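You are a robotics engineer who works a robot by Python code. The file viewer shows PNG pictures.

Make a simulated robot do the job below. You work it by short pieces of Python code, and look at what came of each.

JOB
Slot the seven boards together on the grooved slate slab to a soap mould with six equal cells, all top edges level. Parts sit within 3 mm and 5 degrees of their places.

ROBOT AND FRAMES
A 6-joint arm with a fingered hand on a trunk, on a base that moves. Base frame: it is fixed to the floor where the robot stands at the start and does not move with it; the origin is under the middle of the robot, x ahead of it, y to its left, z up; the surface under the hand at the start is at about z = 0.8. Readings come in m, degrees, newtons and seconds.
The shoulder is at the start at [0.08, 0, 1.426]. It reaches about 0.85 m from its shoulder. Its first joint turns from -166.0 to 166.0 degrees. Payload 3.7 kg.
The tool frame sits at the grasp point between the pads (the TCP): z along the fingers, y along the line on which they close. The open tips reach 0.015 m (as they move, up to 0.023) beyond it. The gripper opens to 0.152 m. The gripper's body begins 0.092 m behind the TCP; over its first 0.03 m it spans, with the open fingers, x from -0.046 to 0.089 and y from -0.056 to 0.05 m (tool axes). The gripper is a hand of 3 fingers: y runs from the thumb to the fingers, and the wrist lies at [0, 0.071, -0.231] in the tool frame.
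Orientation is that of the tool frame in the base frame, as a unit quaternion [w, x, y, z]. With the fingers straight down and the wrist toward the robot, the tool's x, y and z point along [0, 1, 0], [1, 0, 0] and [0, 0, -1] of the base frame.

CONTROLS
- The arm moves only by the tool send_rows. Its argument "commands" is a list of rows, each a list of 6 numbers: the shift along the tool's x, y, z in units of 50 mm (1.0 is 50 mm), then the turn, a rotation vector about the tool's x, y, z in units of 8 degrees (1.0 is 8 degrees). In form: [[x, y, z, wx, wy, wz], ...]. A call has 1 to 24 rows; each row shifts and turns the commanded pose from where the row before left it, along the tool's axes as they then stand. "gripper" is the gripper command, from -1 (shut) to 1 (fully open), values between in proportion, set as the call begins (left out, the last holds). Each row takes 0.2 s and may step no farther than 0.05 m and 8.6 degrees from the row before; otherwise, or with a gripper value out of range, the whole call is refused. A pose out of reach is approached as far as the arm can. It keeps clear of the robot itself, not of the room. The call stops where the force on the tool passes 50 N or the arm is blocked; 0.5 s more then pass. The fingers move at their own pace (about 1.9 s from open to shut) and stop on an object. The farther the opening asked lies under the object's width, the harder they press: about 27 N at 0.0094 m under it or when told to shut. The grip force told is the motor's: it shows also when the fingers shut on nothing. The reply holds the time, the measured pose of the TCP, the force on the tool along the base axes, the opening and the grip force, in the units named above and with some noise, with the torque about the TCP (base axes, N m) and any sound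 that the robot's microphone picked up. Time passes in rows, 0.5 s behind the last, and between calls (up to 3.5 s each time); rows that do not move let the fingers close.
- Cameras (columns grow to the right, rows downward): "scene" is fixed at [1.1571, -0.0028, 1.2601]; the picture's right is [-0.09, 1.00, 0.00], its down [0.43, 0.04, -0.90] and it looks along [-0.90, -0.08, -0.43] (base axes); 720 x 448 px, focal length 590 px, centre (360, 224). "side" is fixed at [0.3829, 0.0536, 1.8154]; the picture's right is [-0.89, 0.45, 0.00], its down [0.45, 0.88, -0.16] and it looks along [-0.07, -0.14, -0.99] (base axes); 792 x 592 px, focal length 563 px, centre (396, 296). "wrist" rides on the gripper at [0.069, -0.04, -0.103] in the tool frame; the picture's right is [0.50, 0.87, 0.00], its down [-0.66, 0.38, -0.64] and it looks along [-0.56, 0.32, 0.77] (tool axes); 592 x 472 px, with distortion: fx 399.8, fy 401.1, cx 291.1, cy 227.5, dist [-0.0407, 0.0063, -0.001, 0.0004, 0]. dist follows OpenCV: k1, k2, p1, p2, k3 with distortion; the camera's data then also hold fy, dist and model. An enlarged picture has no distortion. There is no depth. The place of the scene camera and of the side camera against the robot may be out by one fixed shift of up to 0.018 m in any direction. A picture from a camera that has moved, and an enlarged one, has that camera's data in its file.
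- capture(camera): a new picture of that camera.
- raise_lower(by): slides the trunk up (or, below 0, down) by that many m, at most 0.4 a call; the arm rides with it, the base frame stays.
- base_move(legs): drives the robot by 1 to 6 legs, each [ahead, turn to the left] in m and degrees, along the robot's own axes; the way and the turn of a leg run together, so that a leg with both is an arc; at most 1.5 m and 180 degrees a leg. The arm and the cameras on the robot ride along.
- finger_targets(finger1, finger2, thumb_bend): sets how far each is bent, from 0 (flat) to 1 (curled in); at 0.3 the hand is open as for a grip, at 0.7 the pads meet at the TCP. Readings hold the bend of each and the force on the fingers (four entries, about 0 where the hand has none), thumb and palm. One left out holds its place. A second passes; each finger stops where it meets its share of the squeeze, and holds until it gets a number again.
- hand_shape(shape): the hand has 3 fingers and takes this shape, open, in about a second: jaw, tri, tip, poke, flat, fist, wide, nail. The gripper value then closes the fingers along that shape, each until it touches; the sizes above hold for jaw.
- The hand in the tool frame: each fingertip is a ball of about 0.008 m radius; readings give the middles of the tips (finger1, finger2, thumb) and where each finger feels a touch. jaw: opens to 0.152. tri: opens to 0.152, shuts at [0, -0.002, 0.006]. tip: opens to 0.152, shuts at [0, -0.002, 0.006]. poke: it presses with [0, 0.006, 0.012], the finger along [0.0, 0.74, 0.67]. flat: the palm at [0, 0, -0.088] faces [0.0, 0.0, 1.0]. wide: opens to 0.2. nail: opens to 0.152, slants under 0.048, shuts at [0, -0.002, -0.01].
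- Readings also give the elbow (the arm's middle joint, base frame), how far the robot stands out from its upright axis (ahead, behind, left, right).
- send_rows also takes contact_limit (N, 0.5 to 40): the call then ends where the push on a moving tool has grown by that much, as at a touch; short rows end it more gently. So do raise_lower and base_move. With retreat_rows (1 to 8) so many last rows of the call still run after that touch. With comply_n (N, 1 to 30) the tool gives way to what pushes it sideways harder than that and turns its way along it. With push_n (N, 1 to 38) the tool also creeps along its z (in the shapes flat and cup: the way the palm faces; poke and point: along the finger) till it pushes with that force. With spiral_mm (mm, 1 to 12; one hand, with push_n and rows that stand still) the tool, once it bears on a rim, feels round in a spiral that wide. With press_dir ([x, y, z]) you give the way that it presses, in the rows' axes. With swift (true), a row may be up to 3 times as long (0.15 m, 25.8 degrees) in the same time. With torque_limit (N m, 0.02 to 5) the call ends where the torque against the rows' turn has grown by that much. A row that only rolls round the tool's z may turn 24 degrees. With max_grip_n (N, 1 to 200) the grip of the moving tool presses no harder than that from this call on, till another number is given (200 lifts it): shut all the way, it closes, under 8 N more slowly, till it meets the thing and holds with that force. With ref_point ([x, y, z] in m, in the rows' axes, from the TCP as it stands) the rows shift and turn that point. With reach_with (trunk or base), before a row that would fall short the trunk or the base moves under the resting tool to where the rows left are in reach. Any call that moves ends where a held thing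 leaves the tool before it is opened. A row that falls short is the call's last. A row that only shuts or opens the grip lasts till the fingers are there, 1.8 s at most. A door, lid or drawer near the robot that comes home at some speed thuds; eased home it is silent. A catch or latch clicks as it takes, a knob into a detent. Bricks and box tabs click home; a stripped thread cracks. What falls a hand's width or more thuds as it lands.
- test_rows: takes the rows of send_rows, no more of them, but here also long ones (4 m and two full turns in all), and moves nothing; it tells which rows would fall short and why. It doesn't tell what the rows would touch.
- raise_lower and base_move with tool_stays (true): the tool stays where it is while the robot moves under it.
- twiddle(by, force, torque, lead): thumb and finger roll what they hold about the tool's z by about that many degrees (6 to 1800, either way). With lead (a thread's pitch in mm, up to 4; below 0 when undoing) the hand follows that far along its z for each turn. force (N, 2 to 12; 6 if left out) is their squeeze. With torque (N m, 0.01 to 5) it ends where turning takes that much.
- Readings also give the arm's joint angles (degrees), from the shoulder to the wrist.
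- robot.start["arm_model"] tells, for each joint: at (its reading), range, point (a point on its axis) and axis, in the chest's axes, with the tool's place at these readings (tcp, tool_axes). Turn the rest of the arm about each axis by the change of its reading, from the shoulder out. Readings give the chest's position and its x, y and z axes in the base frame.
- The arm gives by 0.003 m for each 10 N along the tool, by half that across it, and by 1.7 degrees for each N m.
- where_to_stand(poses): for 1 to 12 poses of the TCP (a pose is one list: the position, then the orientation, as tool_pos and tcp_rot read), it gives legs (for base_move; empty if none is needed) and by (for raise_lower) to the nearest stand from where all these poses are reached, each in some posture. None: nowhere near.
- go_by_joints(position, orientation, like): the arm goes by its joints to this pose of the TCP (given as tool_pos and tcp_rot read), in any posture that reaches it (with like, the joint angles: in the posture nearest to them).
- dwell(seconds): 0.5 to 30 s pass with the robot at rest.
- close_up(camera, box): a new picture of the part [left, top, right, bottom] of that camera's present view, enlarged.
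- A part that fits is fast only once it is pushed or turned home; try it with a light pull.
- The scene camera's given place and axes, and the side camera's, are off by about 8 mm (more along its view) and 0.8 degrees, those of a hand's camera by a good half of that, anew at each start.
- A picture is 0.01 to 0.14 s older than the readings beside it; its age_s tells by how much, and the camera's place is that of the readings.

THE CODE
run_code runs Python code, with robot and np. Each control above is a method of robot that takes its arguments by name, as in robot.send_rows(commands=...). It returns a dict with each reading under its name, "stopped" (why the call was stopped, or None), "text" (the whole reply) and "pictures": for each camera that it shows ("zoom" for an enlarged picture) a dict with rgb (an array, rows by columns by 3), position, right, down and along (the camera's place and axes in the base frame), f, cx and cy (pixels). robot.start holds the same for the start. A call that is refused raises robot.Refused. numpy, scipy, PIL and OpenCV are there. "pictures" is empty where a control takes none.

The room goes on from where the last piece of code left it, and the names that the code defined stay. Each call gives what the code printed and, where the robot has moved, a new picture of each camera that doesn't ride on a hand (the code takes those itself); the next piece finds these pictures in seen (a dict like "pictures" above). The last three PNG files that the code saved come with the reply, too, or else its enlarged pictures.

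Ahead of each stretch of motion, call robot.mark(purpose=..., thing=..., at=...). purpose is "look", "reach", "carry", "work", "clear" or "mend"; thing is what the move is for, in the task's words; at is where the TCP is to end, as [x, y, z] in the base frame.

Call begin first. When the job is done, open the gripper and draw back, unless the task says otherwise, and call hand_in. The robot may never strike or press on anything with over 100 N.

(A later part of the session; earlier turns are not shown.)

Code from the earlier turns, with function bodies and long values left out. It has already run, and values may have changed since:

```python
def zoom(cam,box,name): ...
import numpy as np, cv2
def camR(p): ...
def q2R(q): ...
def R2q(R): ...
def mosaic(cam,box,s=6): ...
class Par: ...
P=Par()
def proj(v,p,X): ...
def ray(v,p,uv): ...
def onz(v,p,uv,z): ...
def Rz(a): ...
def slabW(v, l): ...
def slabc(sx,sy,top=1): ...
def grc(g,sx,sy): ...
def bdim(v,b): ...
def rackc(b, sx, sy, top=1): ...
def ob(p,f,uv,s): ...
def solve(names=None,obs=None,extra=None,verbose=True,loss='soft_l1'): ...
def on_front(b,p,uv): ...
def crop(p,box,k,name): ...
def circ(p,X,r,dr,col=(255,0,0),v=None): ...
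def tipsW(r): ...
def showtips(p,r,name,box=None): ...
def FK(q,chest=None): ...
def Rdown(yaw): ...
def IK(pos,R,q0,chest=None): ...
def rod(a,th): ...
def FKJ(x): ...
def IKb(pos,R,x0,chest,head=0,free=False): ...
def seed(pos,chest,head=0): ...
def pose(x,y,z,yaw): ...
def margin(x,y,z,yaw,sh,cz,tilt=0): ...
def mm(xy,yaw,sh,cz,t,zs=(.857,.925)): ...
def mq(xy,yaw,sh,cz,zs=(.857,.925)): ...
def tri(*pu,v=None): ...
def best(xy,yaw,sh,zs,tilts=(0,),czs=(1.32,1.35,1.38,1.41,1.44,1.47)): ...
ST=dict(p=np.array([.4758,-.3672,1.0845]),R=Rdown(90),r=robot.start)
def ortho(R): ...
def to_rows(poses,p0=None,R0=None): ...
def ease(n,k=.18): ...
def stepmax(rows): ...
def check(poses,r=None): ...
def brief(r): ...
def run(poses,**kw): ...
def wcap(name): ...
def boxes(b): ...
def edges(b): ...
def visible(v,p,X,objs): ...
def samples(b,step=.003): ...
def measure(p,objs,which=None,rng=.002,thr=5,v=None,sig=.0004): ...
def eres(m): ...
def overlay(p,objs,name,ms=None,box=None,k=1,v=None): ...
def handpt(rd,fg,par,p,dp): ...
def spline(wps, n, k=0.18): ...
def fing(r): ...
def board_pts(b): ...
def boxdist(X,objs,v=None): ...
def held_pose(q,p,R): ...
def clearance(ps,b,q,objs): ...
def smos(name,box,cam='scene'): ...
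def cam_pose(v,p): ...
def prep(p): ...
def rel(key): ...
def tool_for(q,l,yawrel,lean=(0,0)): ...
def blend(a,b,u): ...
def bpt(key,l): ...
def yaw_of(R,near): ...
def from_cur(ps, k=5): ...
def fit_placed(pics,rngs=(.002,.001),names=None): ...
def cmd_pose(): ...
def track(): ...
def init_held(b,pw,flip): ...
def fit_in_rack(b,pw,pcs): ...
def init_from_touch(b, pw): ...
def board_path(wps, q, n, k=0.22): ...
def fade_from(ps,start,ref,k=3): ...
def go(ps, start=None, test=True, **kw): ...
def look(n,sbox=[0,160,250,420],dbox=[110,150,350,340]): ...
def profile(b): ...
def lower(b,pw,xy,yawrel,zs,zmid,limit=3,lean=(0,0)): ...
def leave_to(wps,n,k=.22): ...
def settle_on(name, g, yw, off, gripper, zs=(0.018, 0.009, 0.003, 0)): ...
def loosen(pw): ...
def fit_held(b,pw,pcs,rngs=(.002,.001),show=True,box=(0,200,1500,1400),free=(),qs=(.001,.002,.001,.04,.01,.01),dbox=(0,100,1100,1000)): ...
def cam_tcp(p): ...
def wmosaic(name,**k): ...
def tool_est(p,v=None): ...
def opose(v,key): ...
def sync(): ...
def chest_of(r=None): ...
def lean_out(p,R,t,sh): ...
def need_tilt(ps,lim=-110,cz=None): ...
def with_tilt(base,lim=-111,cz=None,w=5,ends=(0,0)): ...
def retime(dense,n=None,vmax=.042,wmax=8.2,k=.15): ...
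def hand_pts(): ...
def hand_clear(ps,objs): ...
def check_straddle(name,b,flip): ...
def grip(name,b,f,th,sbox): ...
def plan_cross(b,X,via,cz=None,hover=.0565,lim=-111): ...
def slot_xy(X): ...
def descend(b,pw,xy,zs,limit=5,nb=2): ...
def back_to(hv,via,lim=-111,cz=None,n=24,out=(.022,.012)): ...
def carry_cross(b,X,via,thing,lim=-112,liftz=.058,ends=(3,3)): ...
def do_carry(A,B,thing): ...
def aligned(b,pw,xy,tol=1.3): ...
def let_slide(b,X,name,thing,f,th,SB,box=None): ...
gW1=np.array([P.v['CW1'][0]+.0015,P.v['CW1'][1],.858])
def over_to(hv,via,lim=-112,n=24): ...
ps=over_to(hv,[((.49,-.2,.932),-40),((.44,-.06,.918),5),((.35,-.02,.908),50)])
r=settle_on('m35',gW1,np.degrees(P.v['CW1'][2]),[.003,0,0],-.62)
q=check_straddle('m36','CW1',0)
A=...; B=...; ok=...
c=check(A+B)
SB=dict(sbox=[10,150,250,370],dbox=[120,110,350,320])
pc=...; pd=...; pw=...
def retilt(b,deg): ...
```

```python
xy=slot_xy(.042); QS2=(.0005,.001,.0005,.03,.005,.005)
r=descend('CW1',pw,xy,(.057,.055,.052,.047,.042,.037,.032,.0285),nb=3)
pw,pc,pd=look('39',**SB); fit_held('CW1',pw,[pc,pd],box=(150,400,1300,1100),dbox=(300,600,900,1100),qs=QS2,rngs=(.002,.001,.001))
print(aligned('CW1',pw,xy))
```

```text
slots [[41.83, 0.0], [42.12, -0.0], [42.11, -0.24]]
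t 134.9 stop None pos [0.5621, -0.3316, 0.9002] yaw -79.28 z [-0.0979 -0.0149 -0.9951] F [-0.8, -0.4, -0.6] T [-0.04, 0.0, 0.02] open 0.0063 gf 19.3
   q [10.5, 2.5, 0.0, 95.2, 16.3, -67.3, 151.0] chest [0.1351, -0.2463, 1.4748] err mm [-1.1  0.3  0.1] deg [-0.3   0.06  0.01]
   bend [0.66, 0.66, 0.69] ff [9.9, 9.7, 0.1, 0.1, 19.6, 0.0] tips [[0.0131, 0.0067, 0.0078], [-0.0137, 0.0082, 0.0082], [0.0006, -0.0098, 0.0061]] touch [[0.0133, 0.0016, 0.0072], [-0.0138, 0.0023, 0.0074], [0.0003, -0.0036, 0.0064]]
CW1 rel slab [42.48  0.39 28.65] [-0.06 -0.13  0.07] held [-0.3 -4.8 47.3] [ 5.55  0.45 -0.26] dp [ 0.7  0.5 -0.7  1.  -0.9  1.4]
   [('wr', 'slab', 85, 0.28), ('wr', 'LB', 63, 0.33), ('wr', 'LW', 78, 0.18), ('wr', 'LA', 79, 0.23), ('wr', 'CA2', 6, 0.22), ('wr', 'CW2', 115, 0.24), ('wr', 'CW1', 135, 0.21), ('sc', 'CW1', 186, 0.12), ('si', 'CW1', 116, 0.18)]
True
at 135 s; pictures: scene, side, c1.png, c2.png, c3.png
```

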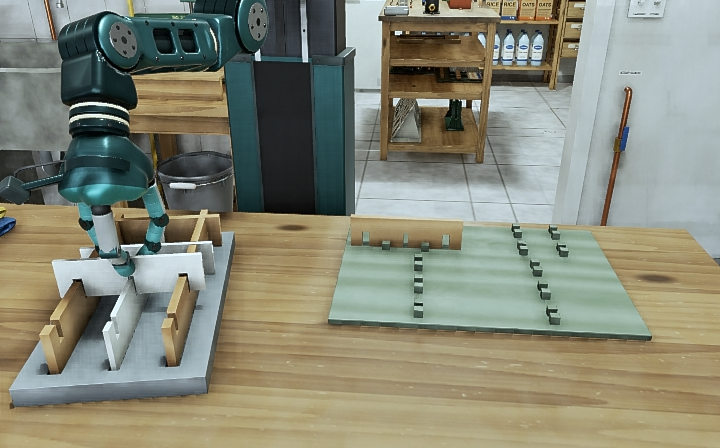

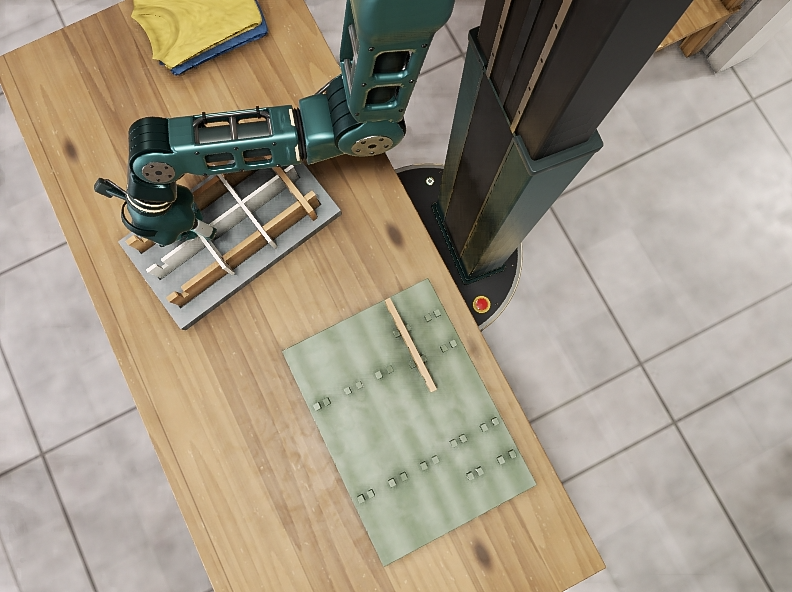

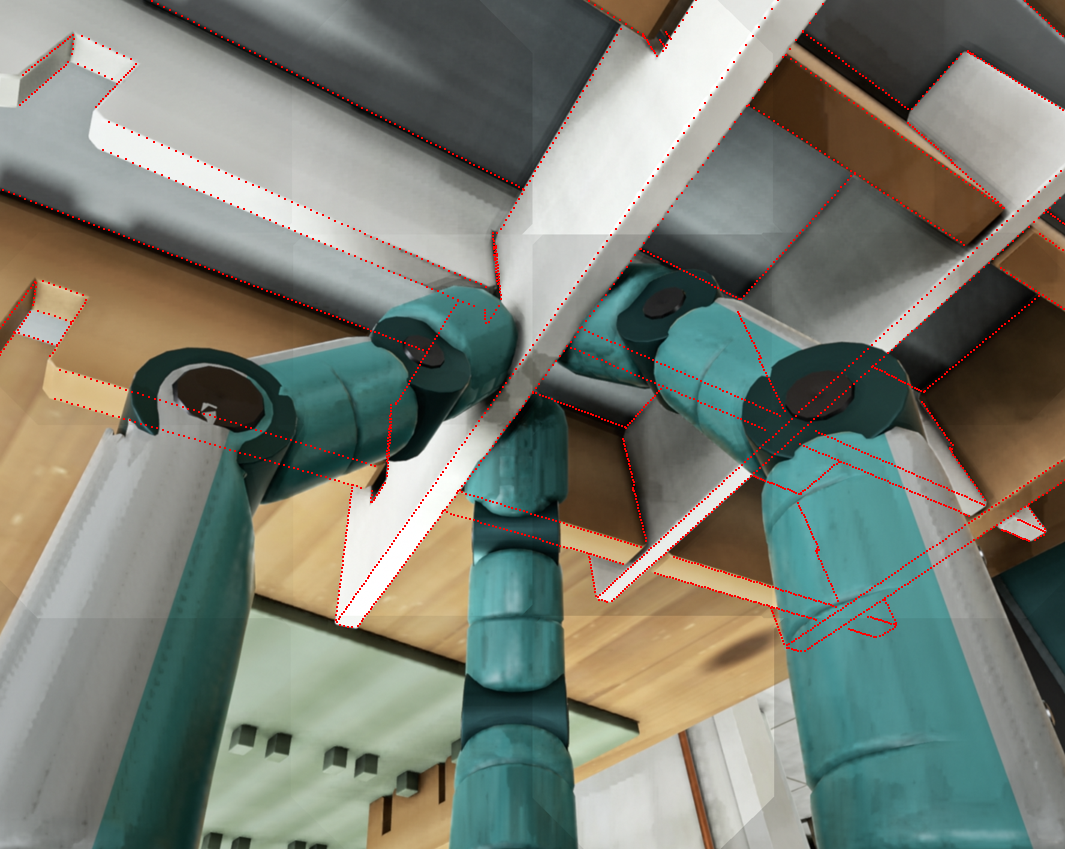

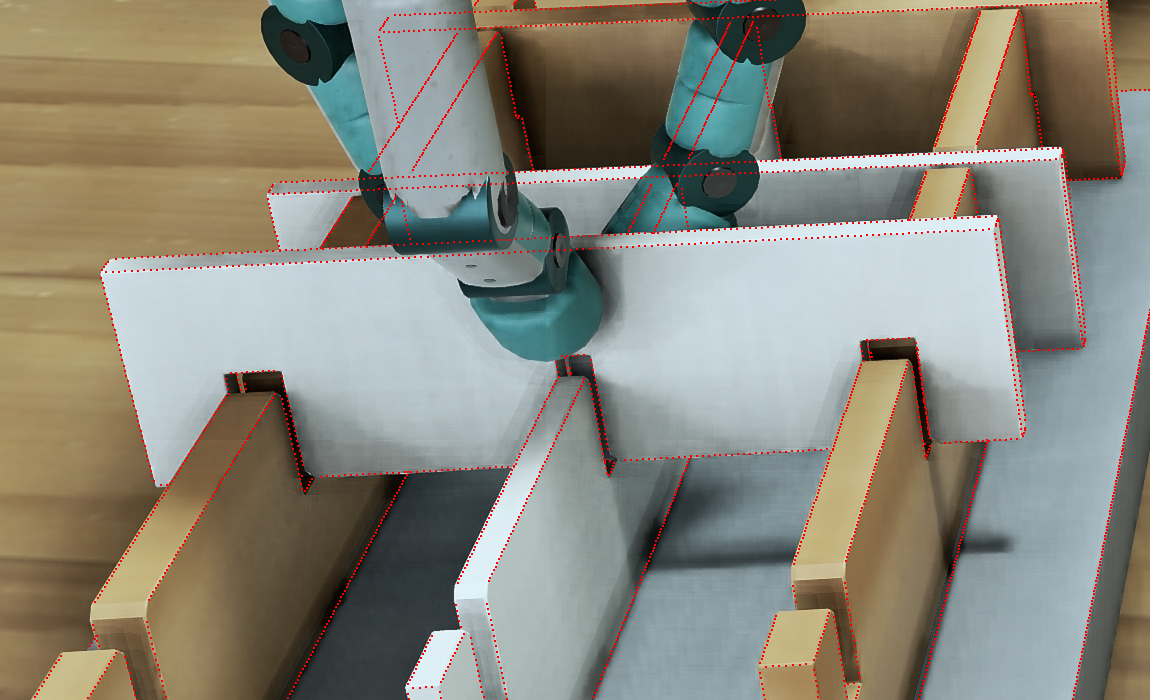

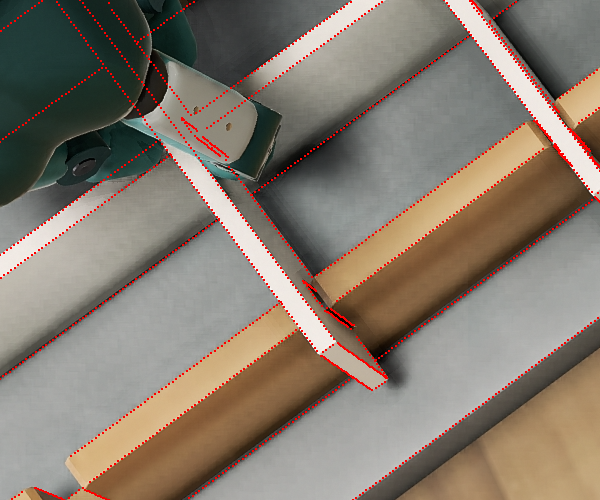

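```python
r=descend('CW1',pw,xy,(.0275,.0255,.023,.0205,.019,.0185),limit=4)
pw,pc,pd=look('40',**SB)
import inspect
```

```text
t 136.4 stop None pos [0.5626, -0.333, 0.8915] yaw -79.28 z [-0.0951 -0.0146 -0.9954] F [0.8, -0.1, 0.4] T [0.0, -0.02, 0.01] open 0.0062 gf 20.8
   q [10.7, 2.5, 0.0, 93.1, 16.7, -65.2, 150.1] chest [0.1351, -0.2463, 1.4748] err mm [-0.6 -1.   1.4] deg [-0.24 -0.08  0.04]
   bend [0.66, 0.66, 0.69] ff [10.3, 9.7, 0.1, 0.0, 20.6, 0.1] tips [[0.0131, 0.0067, 0.0078], [-0.0137, 0.0082, 0.0082], [0.0006, -0.0098, 0.0061]] touch [[0.0139, 0.0021, 0.0073], [-0.0136, 0.0021, 0.0062], [-0.0002, -0.0037, 0.0065]]
at 136 s; pictures: scene, side, 1296_zoom.png, 1297_zoom.png, 1298_zoom.png
```

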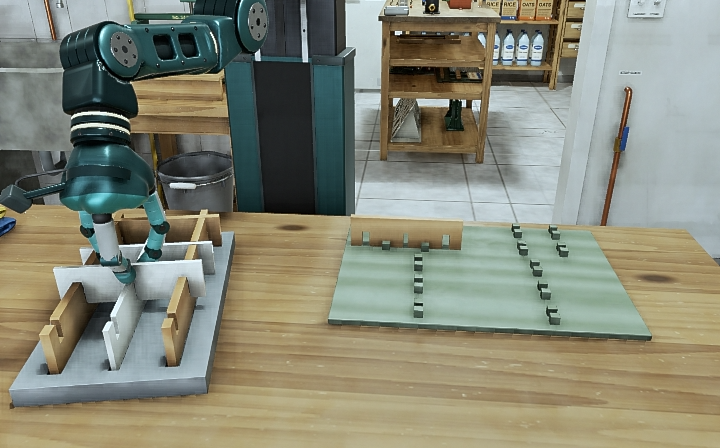

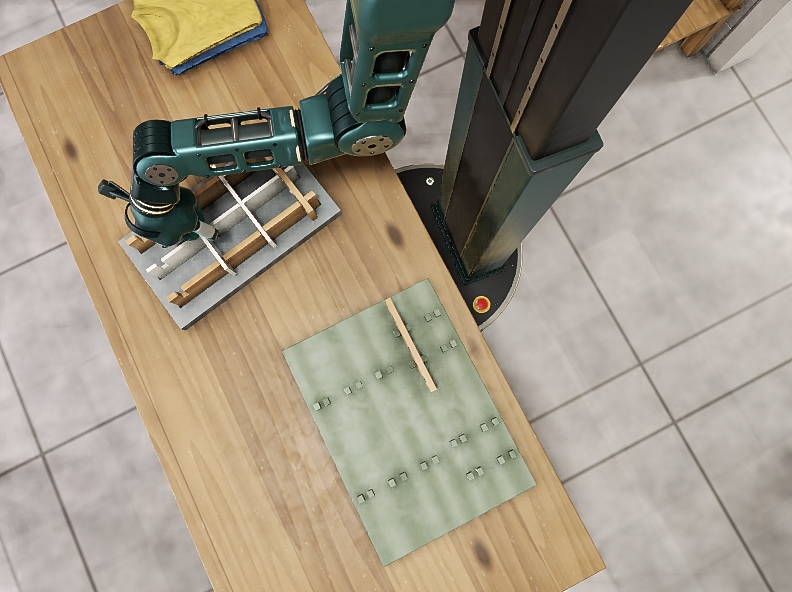

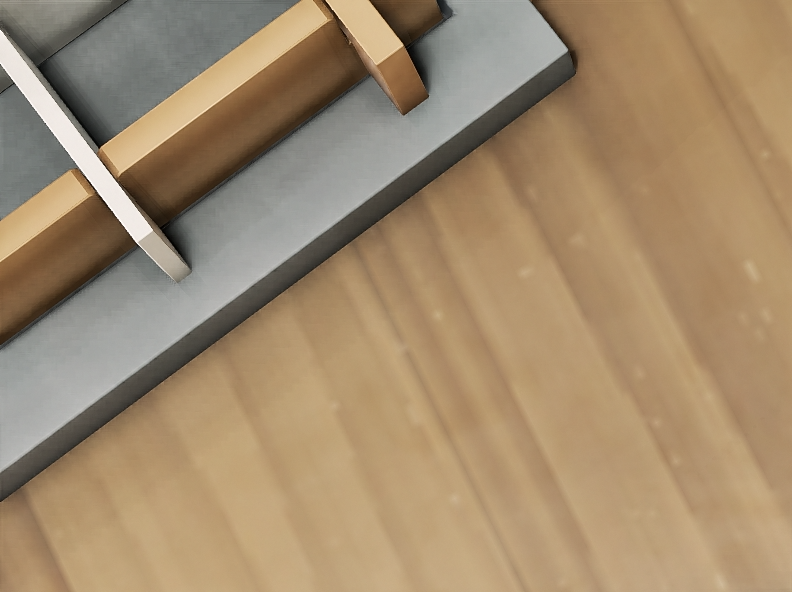

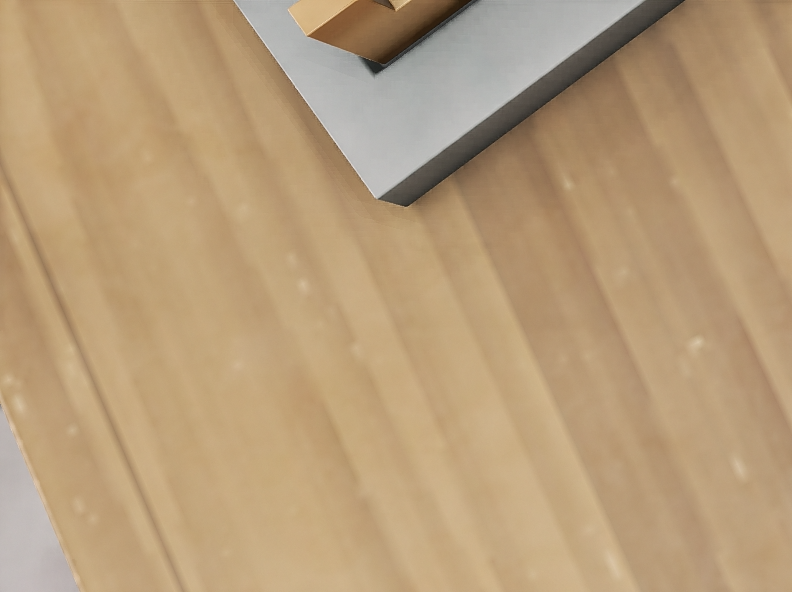

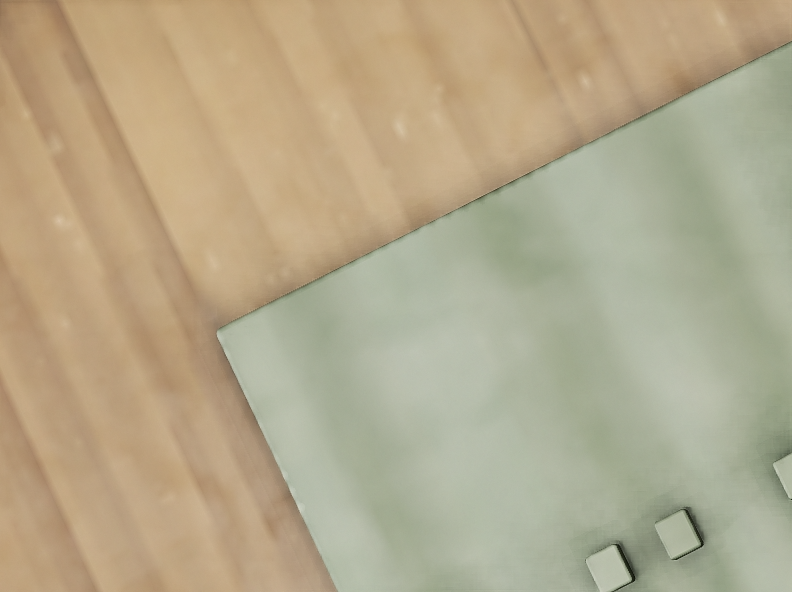

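```python
ms=fit_held('CW1',pw,[pc,pd],qs=QS2,box=None,dbox=None)
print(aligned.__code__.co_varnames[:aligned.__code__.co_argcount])
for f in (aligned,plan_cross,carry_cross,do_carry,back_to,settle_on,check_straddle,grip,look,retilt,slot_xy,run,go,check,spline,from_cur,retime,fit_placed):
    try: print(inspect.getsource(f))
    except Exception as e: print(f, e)
```

```text
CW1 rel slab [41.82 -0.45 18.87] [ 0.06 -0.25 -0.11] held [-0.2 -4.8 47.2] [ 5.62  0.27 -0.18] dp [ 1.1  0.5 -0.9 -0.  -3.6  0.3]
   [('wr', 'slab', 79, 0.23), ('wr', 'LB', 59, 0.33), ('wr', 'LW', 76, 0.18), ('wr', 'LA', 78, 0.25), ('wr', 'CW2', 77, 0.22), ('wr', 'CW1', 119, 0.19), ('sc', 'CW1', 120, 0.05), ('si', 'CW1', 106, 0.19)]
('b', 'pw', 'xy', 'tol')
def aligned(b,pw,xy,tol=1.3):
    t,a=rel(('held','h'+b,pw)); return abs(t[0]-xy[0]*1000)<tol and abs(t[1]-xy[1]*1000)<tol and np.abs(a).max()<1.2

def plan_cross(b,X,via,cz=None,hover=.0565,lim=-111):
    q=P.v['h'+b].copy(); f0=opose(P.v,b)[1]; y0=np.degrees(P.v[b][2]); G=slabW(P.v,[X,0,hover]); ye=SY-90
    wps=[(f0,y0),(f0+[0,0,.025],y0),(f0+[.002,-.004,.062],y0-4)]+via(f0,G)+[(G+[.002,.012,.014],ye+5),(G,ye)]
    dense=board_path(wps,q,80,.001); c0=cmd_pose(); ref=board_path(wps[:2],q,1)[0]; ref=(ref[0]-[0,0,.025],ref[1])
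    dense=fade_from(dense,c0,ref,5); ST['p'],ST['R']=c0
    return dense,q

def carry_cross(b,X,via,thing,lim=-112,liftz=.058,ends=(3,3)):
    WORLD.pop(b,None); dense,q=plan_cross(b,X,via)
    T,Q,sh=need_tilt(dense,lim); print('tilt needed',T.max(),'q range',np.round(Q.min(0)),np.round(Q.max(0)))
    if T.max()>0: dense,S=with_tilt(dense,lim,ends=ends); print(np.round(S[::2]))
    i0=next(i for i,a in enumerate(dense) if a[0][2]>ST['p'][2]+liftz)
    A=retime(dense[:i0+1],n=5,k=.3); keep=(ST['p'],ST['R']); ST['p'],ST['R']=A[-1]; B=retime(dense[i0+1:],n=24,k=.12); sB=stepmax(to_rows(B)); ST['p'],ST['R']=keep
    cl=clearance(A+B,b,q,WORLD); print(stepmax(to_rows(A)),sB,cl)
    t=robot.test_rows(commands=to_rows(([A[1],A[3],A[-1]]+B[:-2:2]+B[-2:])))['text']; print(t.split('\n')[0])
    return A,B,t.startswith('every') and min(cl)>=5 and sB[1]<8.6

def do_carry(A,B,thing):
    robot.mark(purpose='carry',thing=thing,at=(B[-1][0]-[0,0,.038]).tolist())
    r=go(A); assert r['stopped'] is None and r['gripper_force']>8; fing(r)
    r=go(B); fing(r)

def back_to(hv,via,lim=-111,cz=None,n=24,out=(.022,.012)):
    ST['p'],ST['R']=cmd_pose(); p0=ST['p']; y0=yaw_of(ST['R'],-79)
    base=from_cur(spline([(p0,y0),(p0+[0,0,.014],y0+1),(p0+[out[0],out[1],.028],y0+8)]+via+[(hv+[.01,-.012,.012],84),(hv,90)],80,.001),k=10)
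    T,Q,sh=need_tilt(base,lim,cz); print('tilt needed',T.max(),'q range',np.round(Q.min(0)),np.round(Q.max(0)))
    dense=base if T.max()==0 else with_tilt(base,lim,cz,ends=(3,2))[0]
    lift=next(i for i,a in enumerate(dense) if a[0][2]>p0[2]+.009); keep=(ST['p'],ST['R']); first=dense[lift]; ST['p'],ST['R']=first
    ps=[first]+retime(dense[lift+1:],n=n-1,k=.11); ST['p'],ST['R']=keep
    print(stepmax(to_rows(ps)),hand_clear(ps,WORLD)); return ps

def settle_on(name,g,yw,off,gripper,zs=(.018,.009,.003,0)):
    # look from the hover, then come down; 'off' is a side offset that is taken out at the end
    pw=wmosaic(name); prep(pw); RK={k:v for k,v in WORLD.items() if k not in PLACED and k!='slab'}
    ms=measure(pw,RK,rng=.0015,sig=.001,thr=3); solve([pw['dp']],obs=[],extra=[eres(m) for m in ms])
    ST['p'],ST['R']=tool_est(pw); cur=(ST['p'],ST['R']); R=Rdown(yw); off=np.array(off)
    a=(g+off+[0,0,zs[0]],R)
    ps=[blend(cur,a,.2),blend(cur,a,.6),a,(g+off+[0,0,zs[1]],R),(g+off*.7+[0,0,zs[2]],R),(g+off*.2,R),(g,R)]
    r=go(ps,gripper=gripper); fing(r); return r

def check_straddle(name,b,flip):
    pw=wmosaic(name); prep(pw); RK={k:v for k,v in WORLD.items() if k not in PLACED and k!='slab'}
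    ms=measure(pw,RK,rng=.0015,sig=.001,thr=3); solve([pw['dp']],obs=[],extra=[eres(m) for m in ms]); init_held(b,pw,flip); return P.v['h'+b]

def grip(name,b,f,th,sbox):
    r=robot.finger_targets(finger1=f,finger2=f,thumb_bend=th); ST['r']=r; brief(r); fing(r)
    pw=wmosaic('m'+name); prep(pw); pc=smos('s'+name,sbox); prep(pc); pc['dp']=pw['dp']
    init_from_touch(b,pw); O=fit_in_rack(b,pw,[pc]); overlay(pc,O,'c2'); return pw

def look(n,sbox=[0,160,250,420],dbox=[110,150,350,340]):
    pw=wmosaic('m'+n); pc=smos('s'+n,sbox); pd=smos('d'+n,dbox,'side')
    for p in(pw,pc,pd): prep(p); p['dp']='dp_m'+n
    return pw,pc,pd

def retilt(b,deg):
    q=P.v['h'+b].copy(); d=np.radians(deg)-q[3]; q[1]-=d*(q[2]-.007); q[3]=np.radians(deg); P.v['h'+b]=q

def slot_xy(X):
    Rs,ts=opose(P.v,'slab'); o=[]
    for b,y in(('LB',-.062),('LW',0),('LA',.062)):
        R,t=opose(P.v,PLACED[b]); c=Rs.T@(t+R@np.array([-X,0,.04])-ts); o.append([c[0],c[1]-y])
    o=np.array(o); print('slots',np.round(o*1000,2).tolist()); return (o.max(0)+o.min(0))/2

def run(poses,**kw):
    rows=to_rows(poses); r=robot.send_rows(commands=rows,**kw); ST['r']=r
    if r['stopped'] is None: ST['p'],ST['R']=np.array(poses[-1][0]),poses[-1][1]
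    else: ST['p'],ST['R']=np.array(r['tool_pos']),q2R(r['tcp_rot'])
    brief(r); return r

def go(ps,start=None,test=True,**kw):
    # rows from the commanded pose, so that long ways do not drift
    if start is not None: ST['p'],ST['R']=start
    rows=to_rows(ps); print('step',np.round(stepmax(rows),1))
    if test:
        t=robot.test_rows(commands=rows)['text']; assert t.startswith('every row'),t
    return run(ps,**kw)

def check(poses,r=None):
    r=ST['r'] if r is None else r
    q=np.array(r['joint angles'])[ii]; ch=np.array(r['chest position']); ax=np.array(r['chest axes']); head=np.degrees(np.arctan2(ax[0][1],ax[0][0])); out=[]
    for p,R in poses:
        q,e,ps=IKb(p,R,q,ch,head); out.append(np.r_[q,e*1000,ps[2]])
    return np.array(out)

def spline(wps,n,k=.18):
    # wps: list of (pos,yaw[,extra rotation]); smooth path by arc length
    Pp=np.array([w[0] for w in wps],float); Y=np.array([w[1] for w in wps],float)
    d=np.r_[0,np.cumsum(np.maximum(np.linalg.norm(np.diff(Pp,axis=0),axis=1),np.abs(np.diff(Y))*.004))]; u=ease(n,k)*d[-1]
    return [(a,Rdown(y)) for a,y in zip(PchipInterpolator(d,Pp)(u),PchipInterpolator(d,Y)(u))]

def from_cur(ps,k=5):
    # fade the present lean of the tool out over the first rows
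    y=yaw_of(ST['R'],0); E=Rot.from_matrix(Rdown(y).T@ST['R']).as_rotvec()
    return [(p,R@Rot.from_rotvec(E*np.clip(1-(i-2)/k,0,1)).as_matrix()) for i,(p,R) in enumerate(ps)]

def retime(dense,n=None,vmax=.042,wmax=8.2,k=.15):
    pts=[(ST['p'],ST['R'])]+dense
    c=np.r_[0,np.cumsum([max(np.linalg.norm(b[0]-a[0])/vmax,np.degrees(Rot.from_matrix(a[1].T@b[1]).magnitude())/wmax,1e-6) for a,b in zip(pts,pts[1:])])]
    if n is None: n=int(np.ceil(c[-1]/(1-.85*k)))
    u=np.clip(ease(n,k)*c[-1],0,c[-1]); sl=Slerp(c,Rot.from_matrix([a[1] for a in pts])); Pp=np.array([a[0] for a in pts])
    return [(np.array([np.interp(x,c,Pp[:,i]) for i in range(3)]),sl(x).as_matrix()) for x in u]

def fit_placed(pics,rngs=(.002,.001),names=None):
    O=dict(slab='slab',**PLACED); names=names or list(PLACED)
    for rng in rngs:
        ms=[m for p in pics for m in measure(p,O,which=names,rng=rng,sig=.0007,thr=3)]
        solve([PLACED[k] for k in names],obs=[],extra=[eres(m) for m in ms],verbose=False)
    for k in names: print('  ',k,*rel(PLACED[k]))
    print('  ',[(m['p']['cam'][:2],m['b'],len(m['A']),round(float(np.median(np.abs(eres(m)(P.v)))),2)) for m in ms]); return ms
at 136 s; pictures: c1.png, c2.png, c3.png
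```

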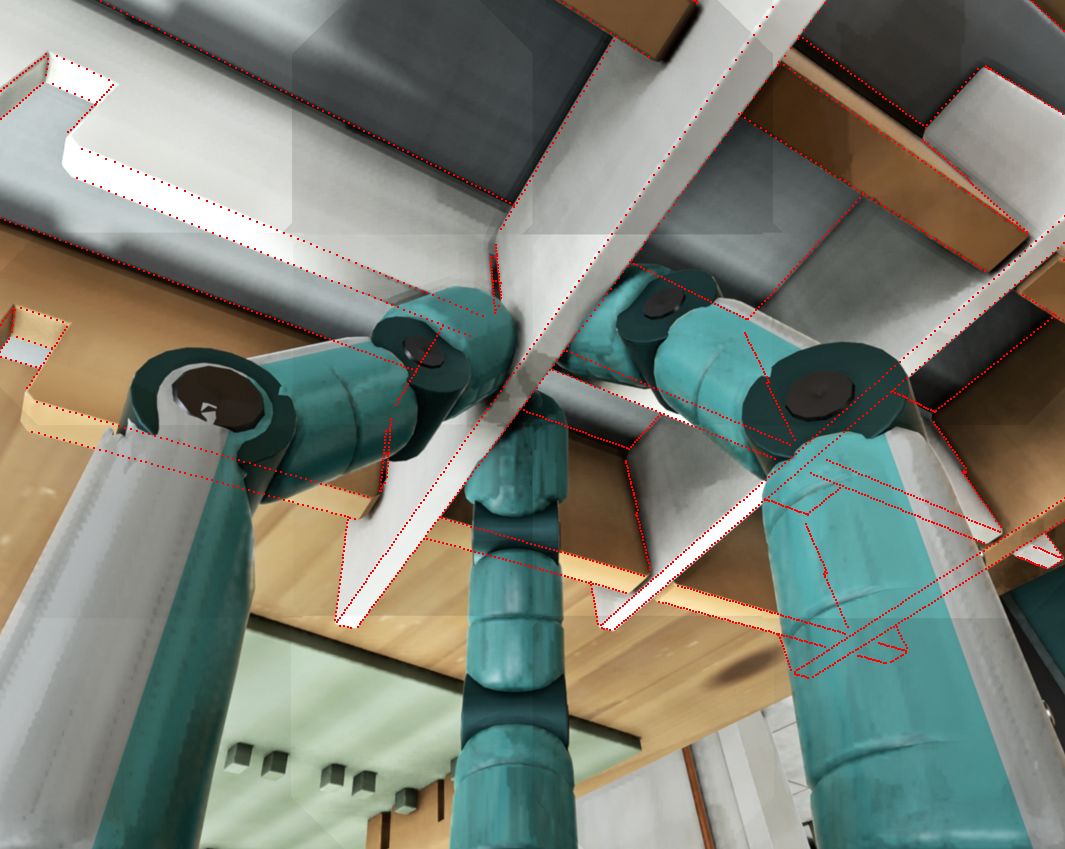

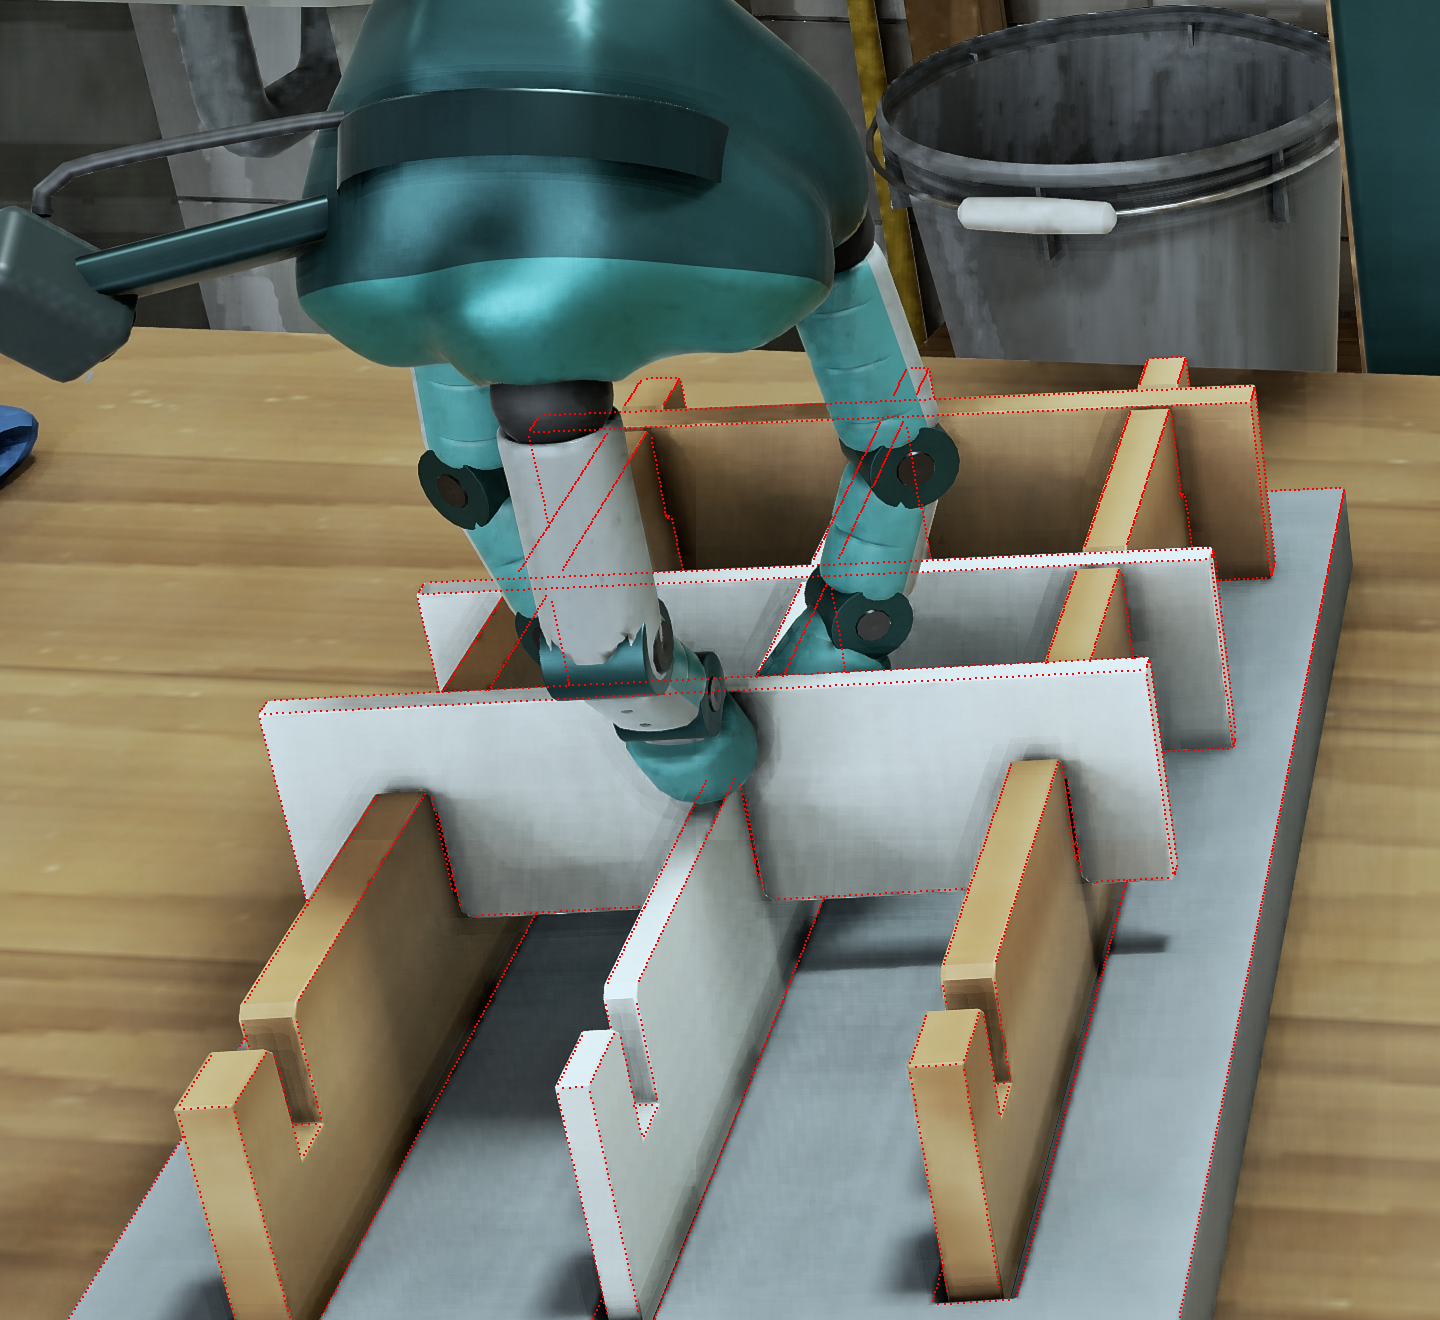

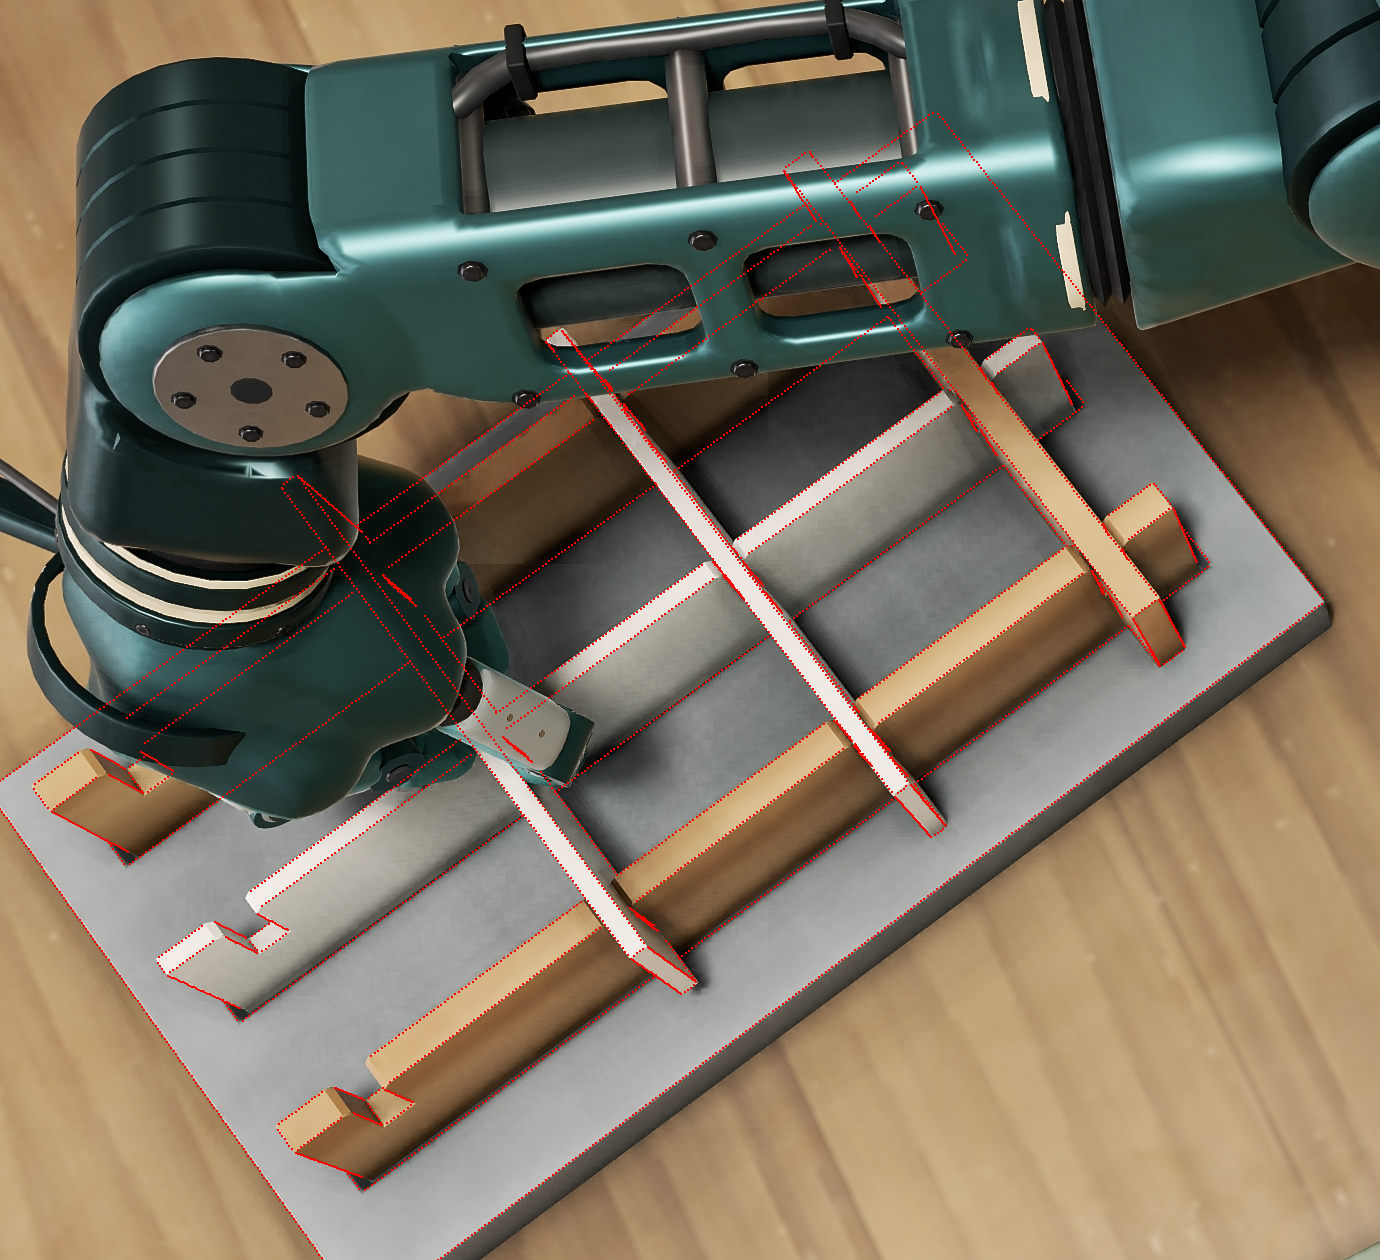

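```python
let_slide('CW1',.042,'41','second white cross board',.635,.67,SB)
print(ST['r'].get('text')[-400:])
```

```text
t 137.7 stop None pos [0.5632, -0.3338, 0.8906] yaw -79.28 z [-0.0883 -0.0125 -0.996 ] F [1.1, 0.4, 3.4] T [-0.02, -0.02, -0.02] open 0.0139 gf 2.3
   q [10.8, 2.4, 0.0, 93.3, 16.8, -65.1, 150.0] chest [0.1347, -0.2461, 1.4749] err mm [ 0.  -1.8  0.5] deg [-0.12 -0.47  0.04]
   bend [0.63, 0.63, 0.69] ff [0.0, 0.0, 0.0, 0.0, 4.2, 0.0] tips [[0.0191, 0.0104, 0.0069], [-0.0186, 0.012, 0.0061], [0.0001, -0.0109, 0.007]] touch [None, None, [-0.0009, -0.0119, 0.0158]]
   CW1 [42.15 -0.45  0.9 ] [-0.22 -0.17 -0.01]
   [('sc', 'CW1', 170, 0.2), ('si', 'CW1', 109, 0.24)]
007]]
touch: [-, -, [-0.0009, -0.0119, 0.0158]]
joint angles: [10.8, 2.4, 0.0, 93.3, 16.8, -65.1, 150.0]
elbow: [0.2617, -0.2683, 1.1372]
trunk travel left (down, up): [-0.838, 0.002]
robot x, y, heading: [0.1341, -0.2458, -5.8]
stands out: [0.527, 0.268, 0.304, 0.304]
chest position: [0.1347, -0.2461, 1.4749]
chest axes: [[0.995, -0.0997, 0.0002], [0.0997, 0.995, -0.0001], [-0.0002, 0.0001, 1.0]]
at 138 s; pictures: scene, side, c2.png, c1.png
```

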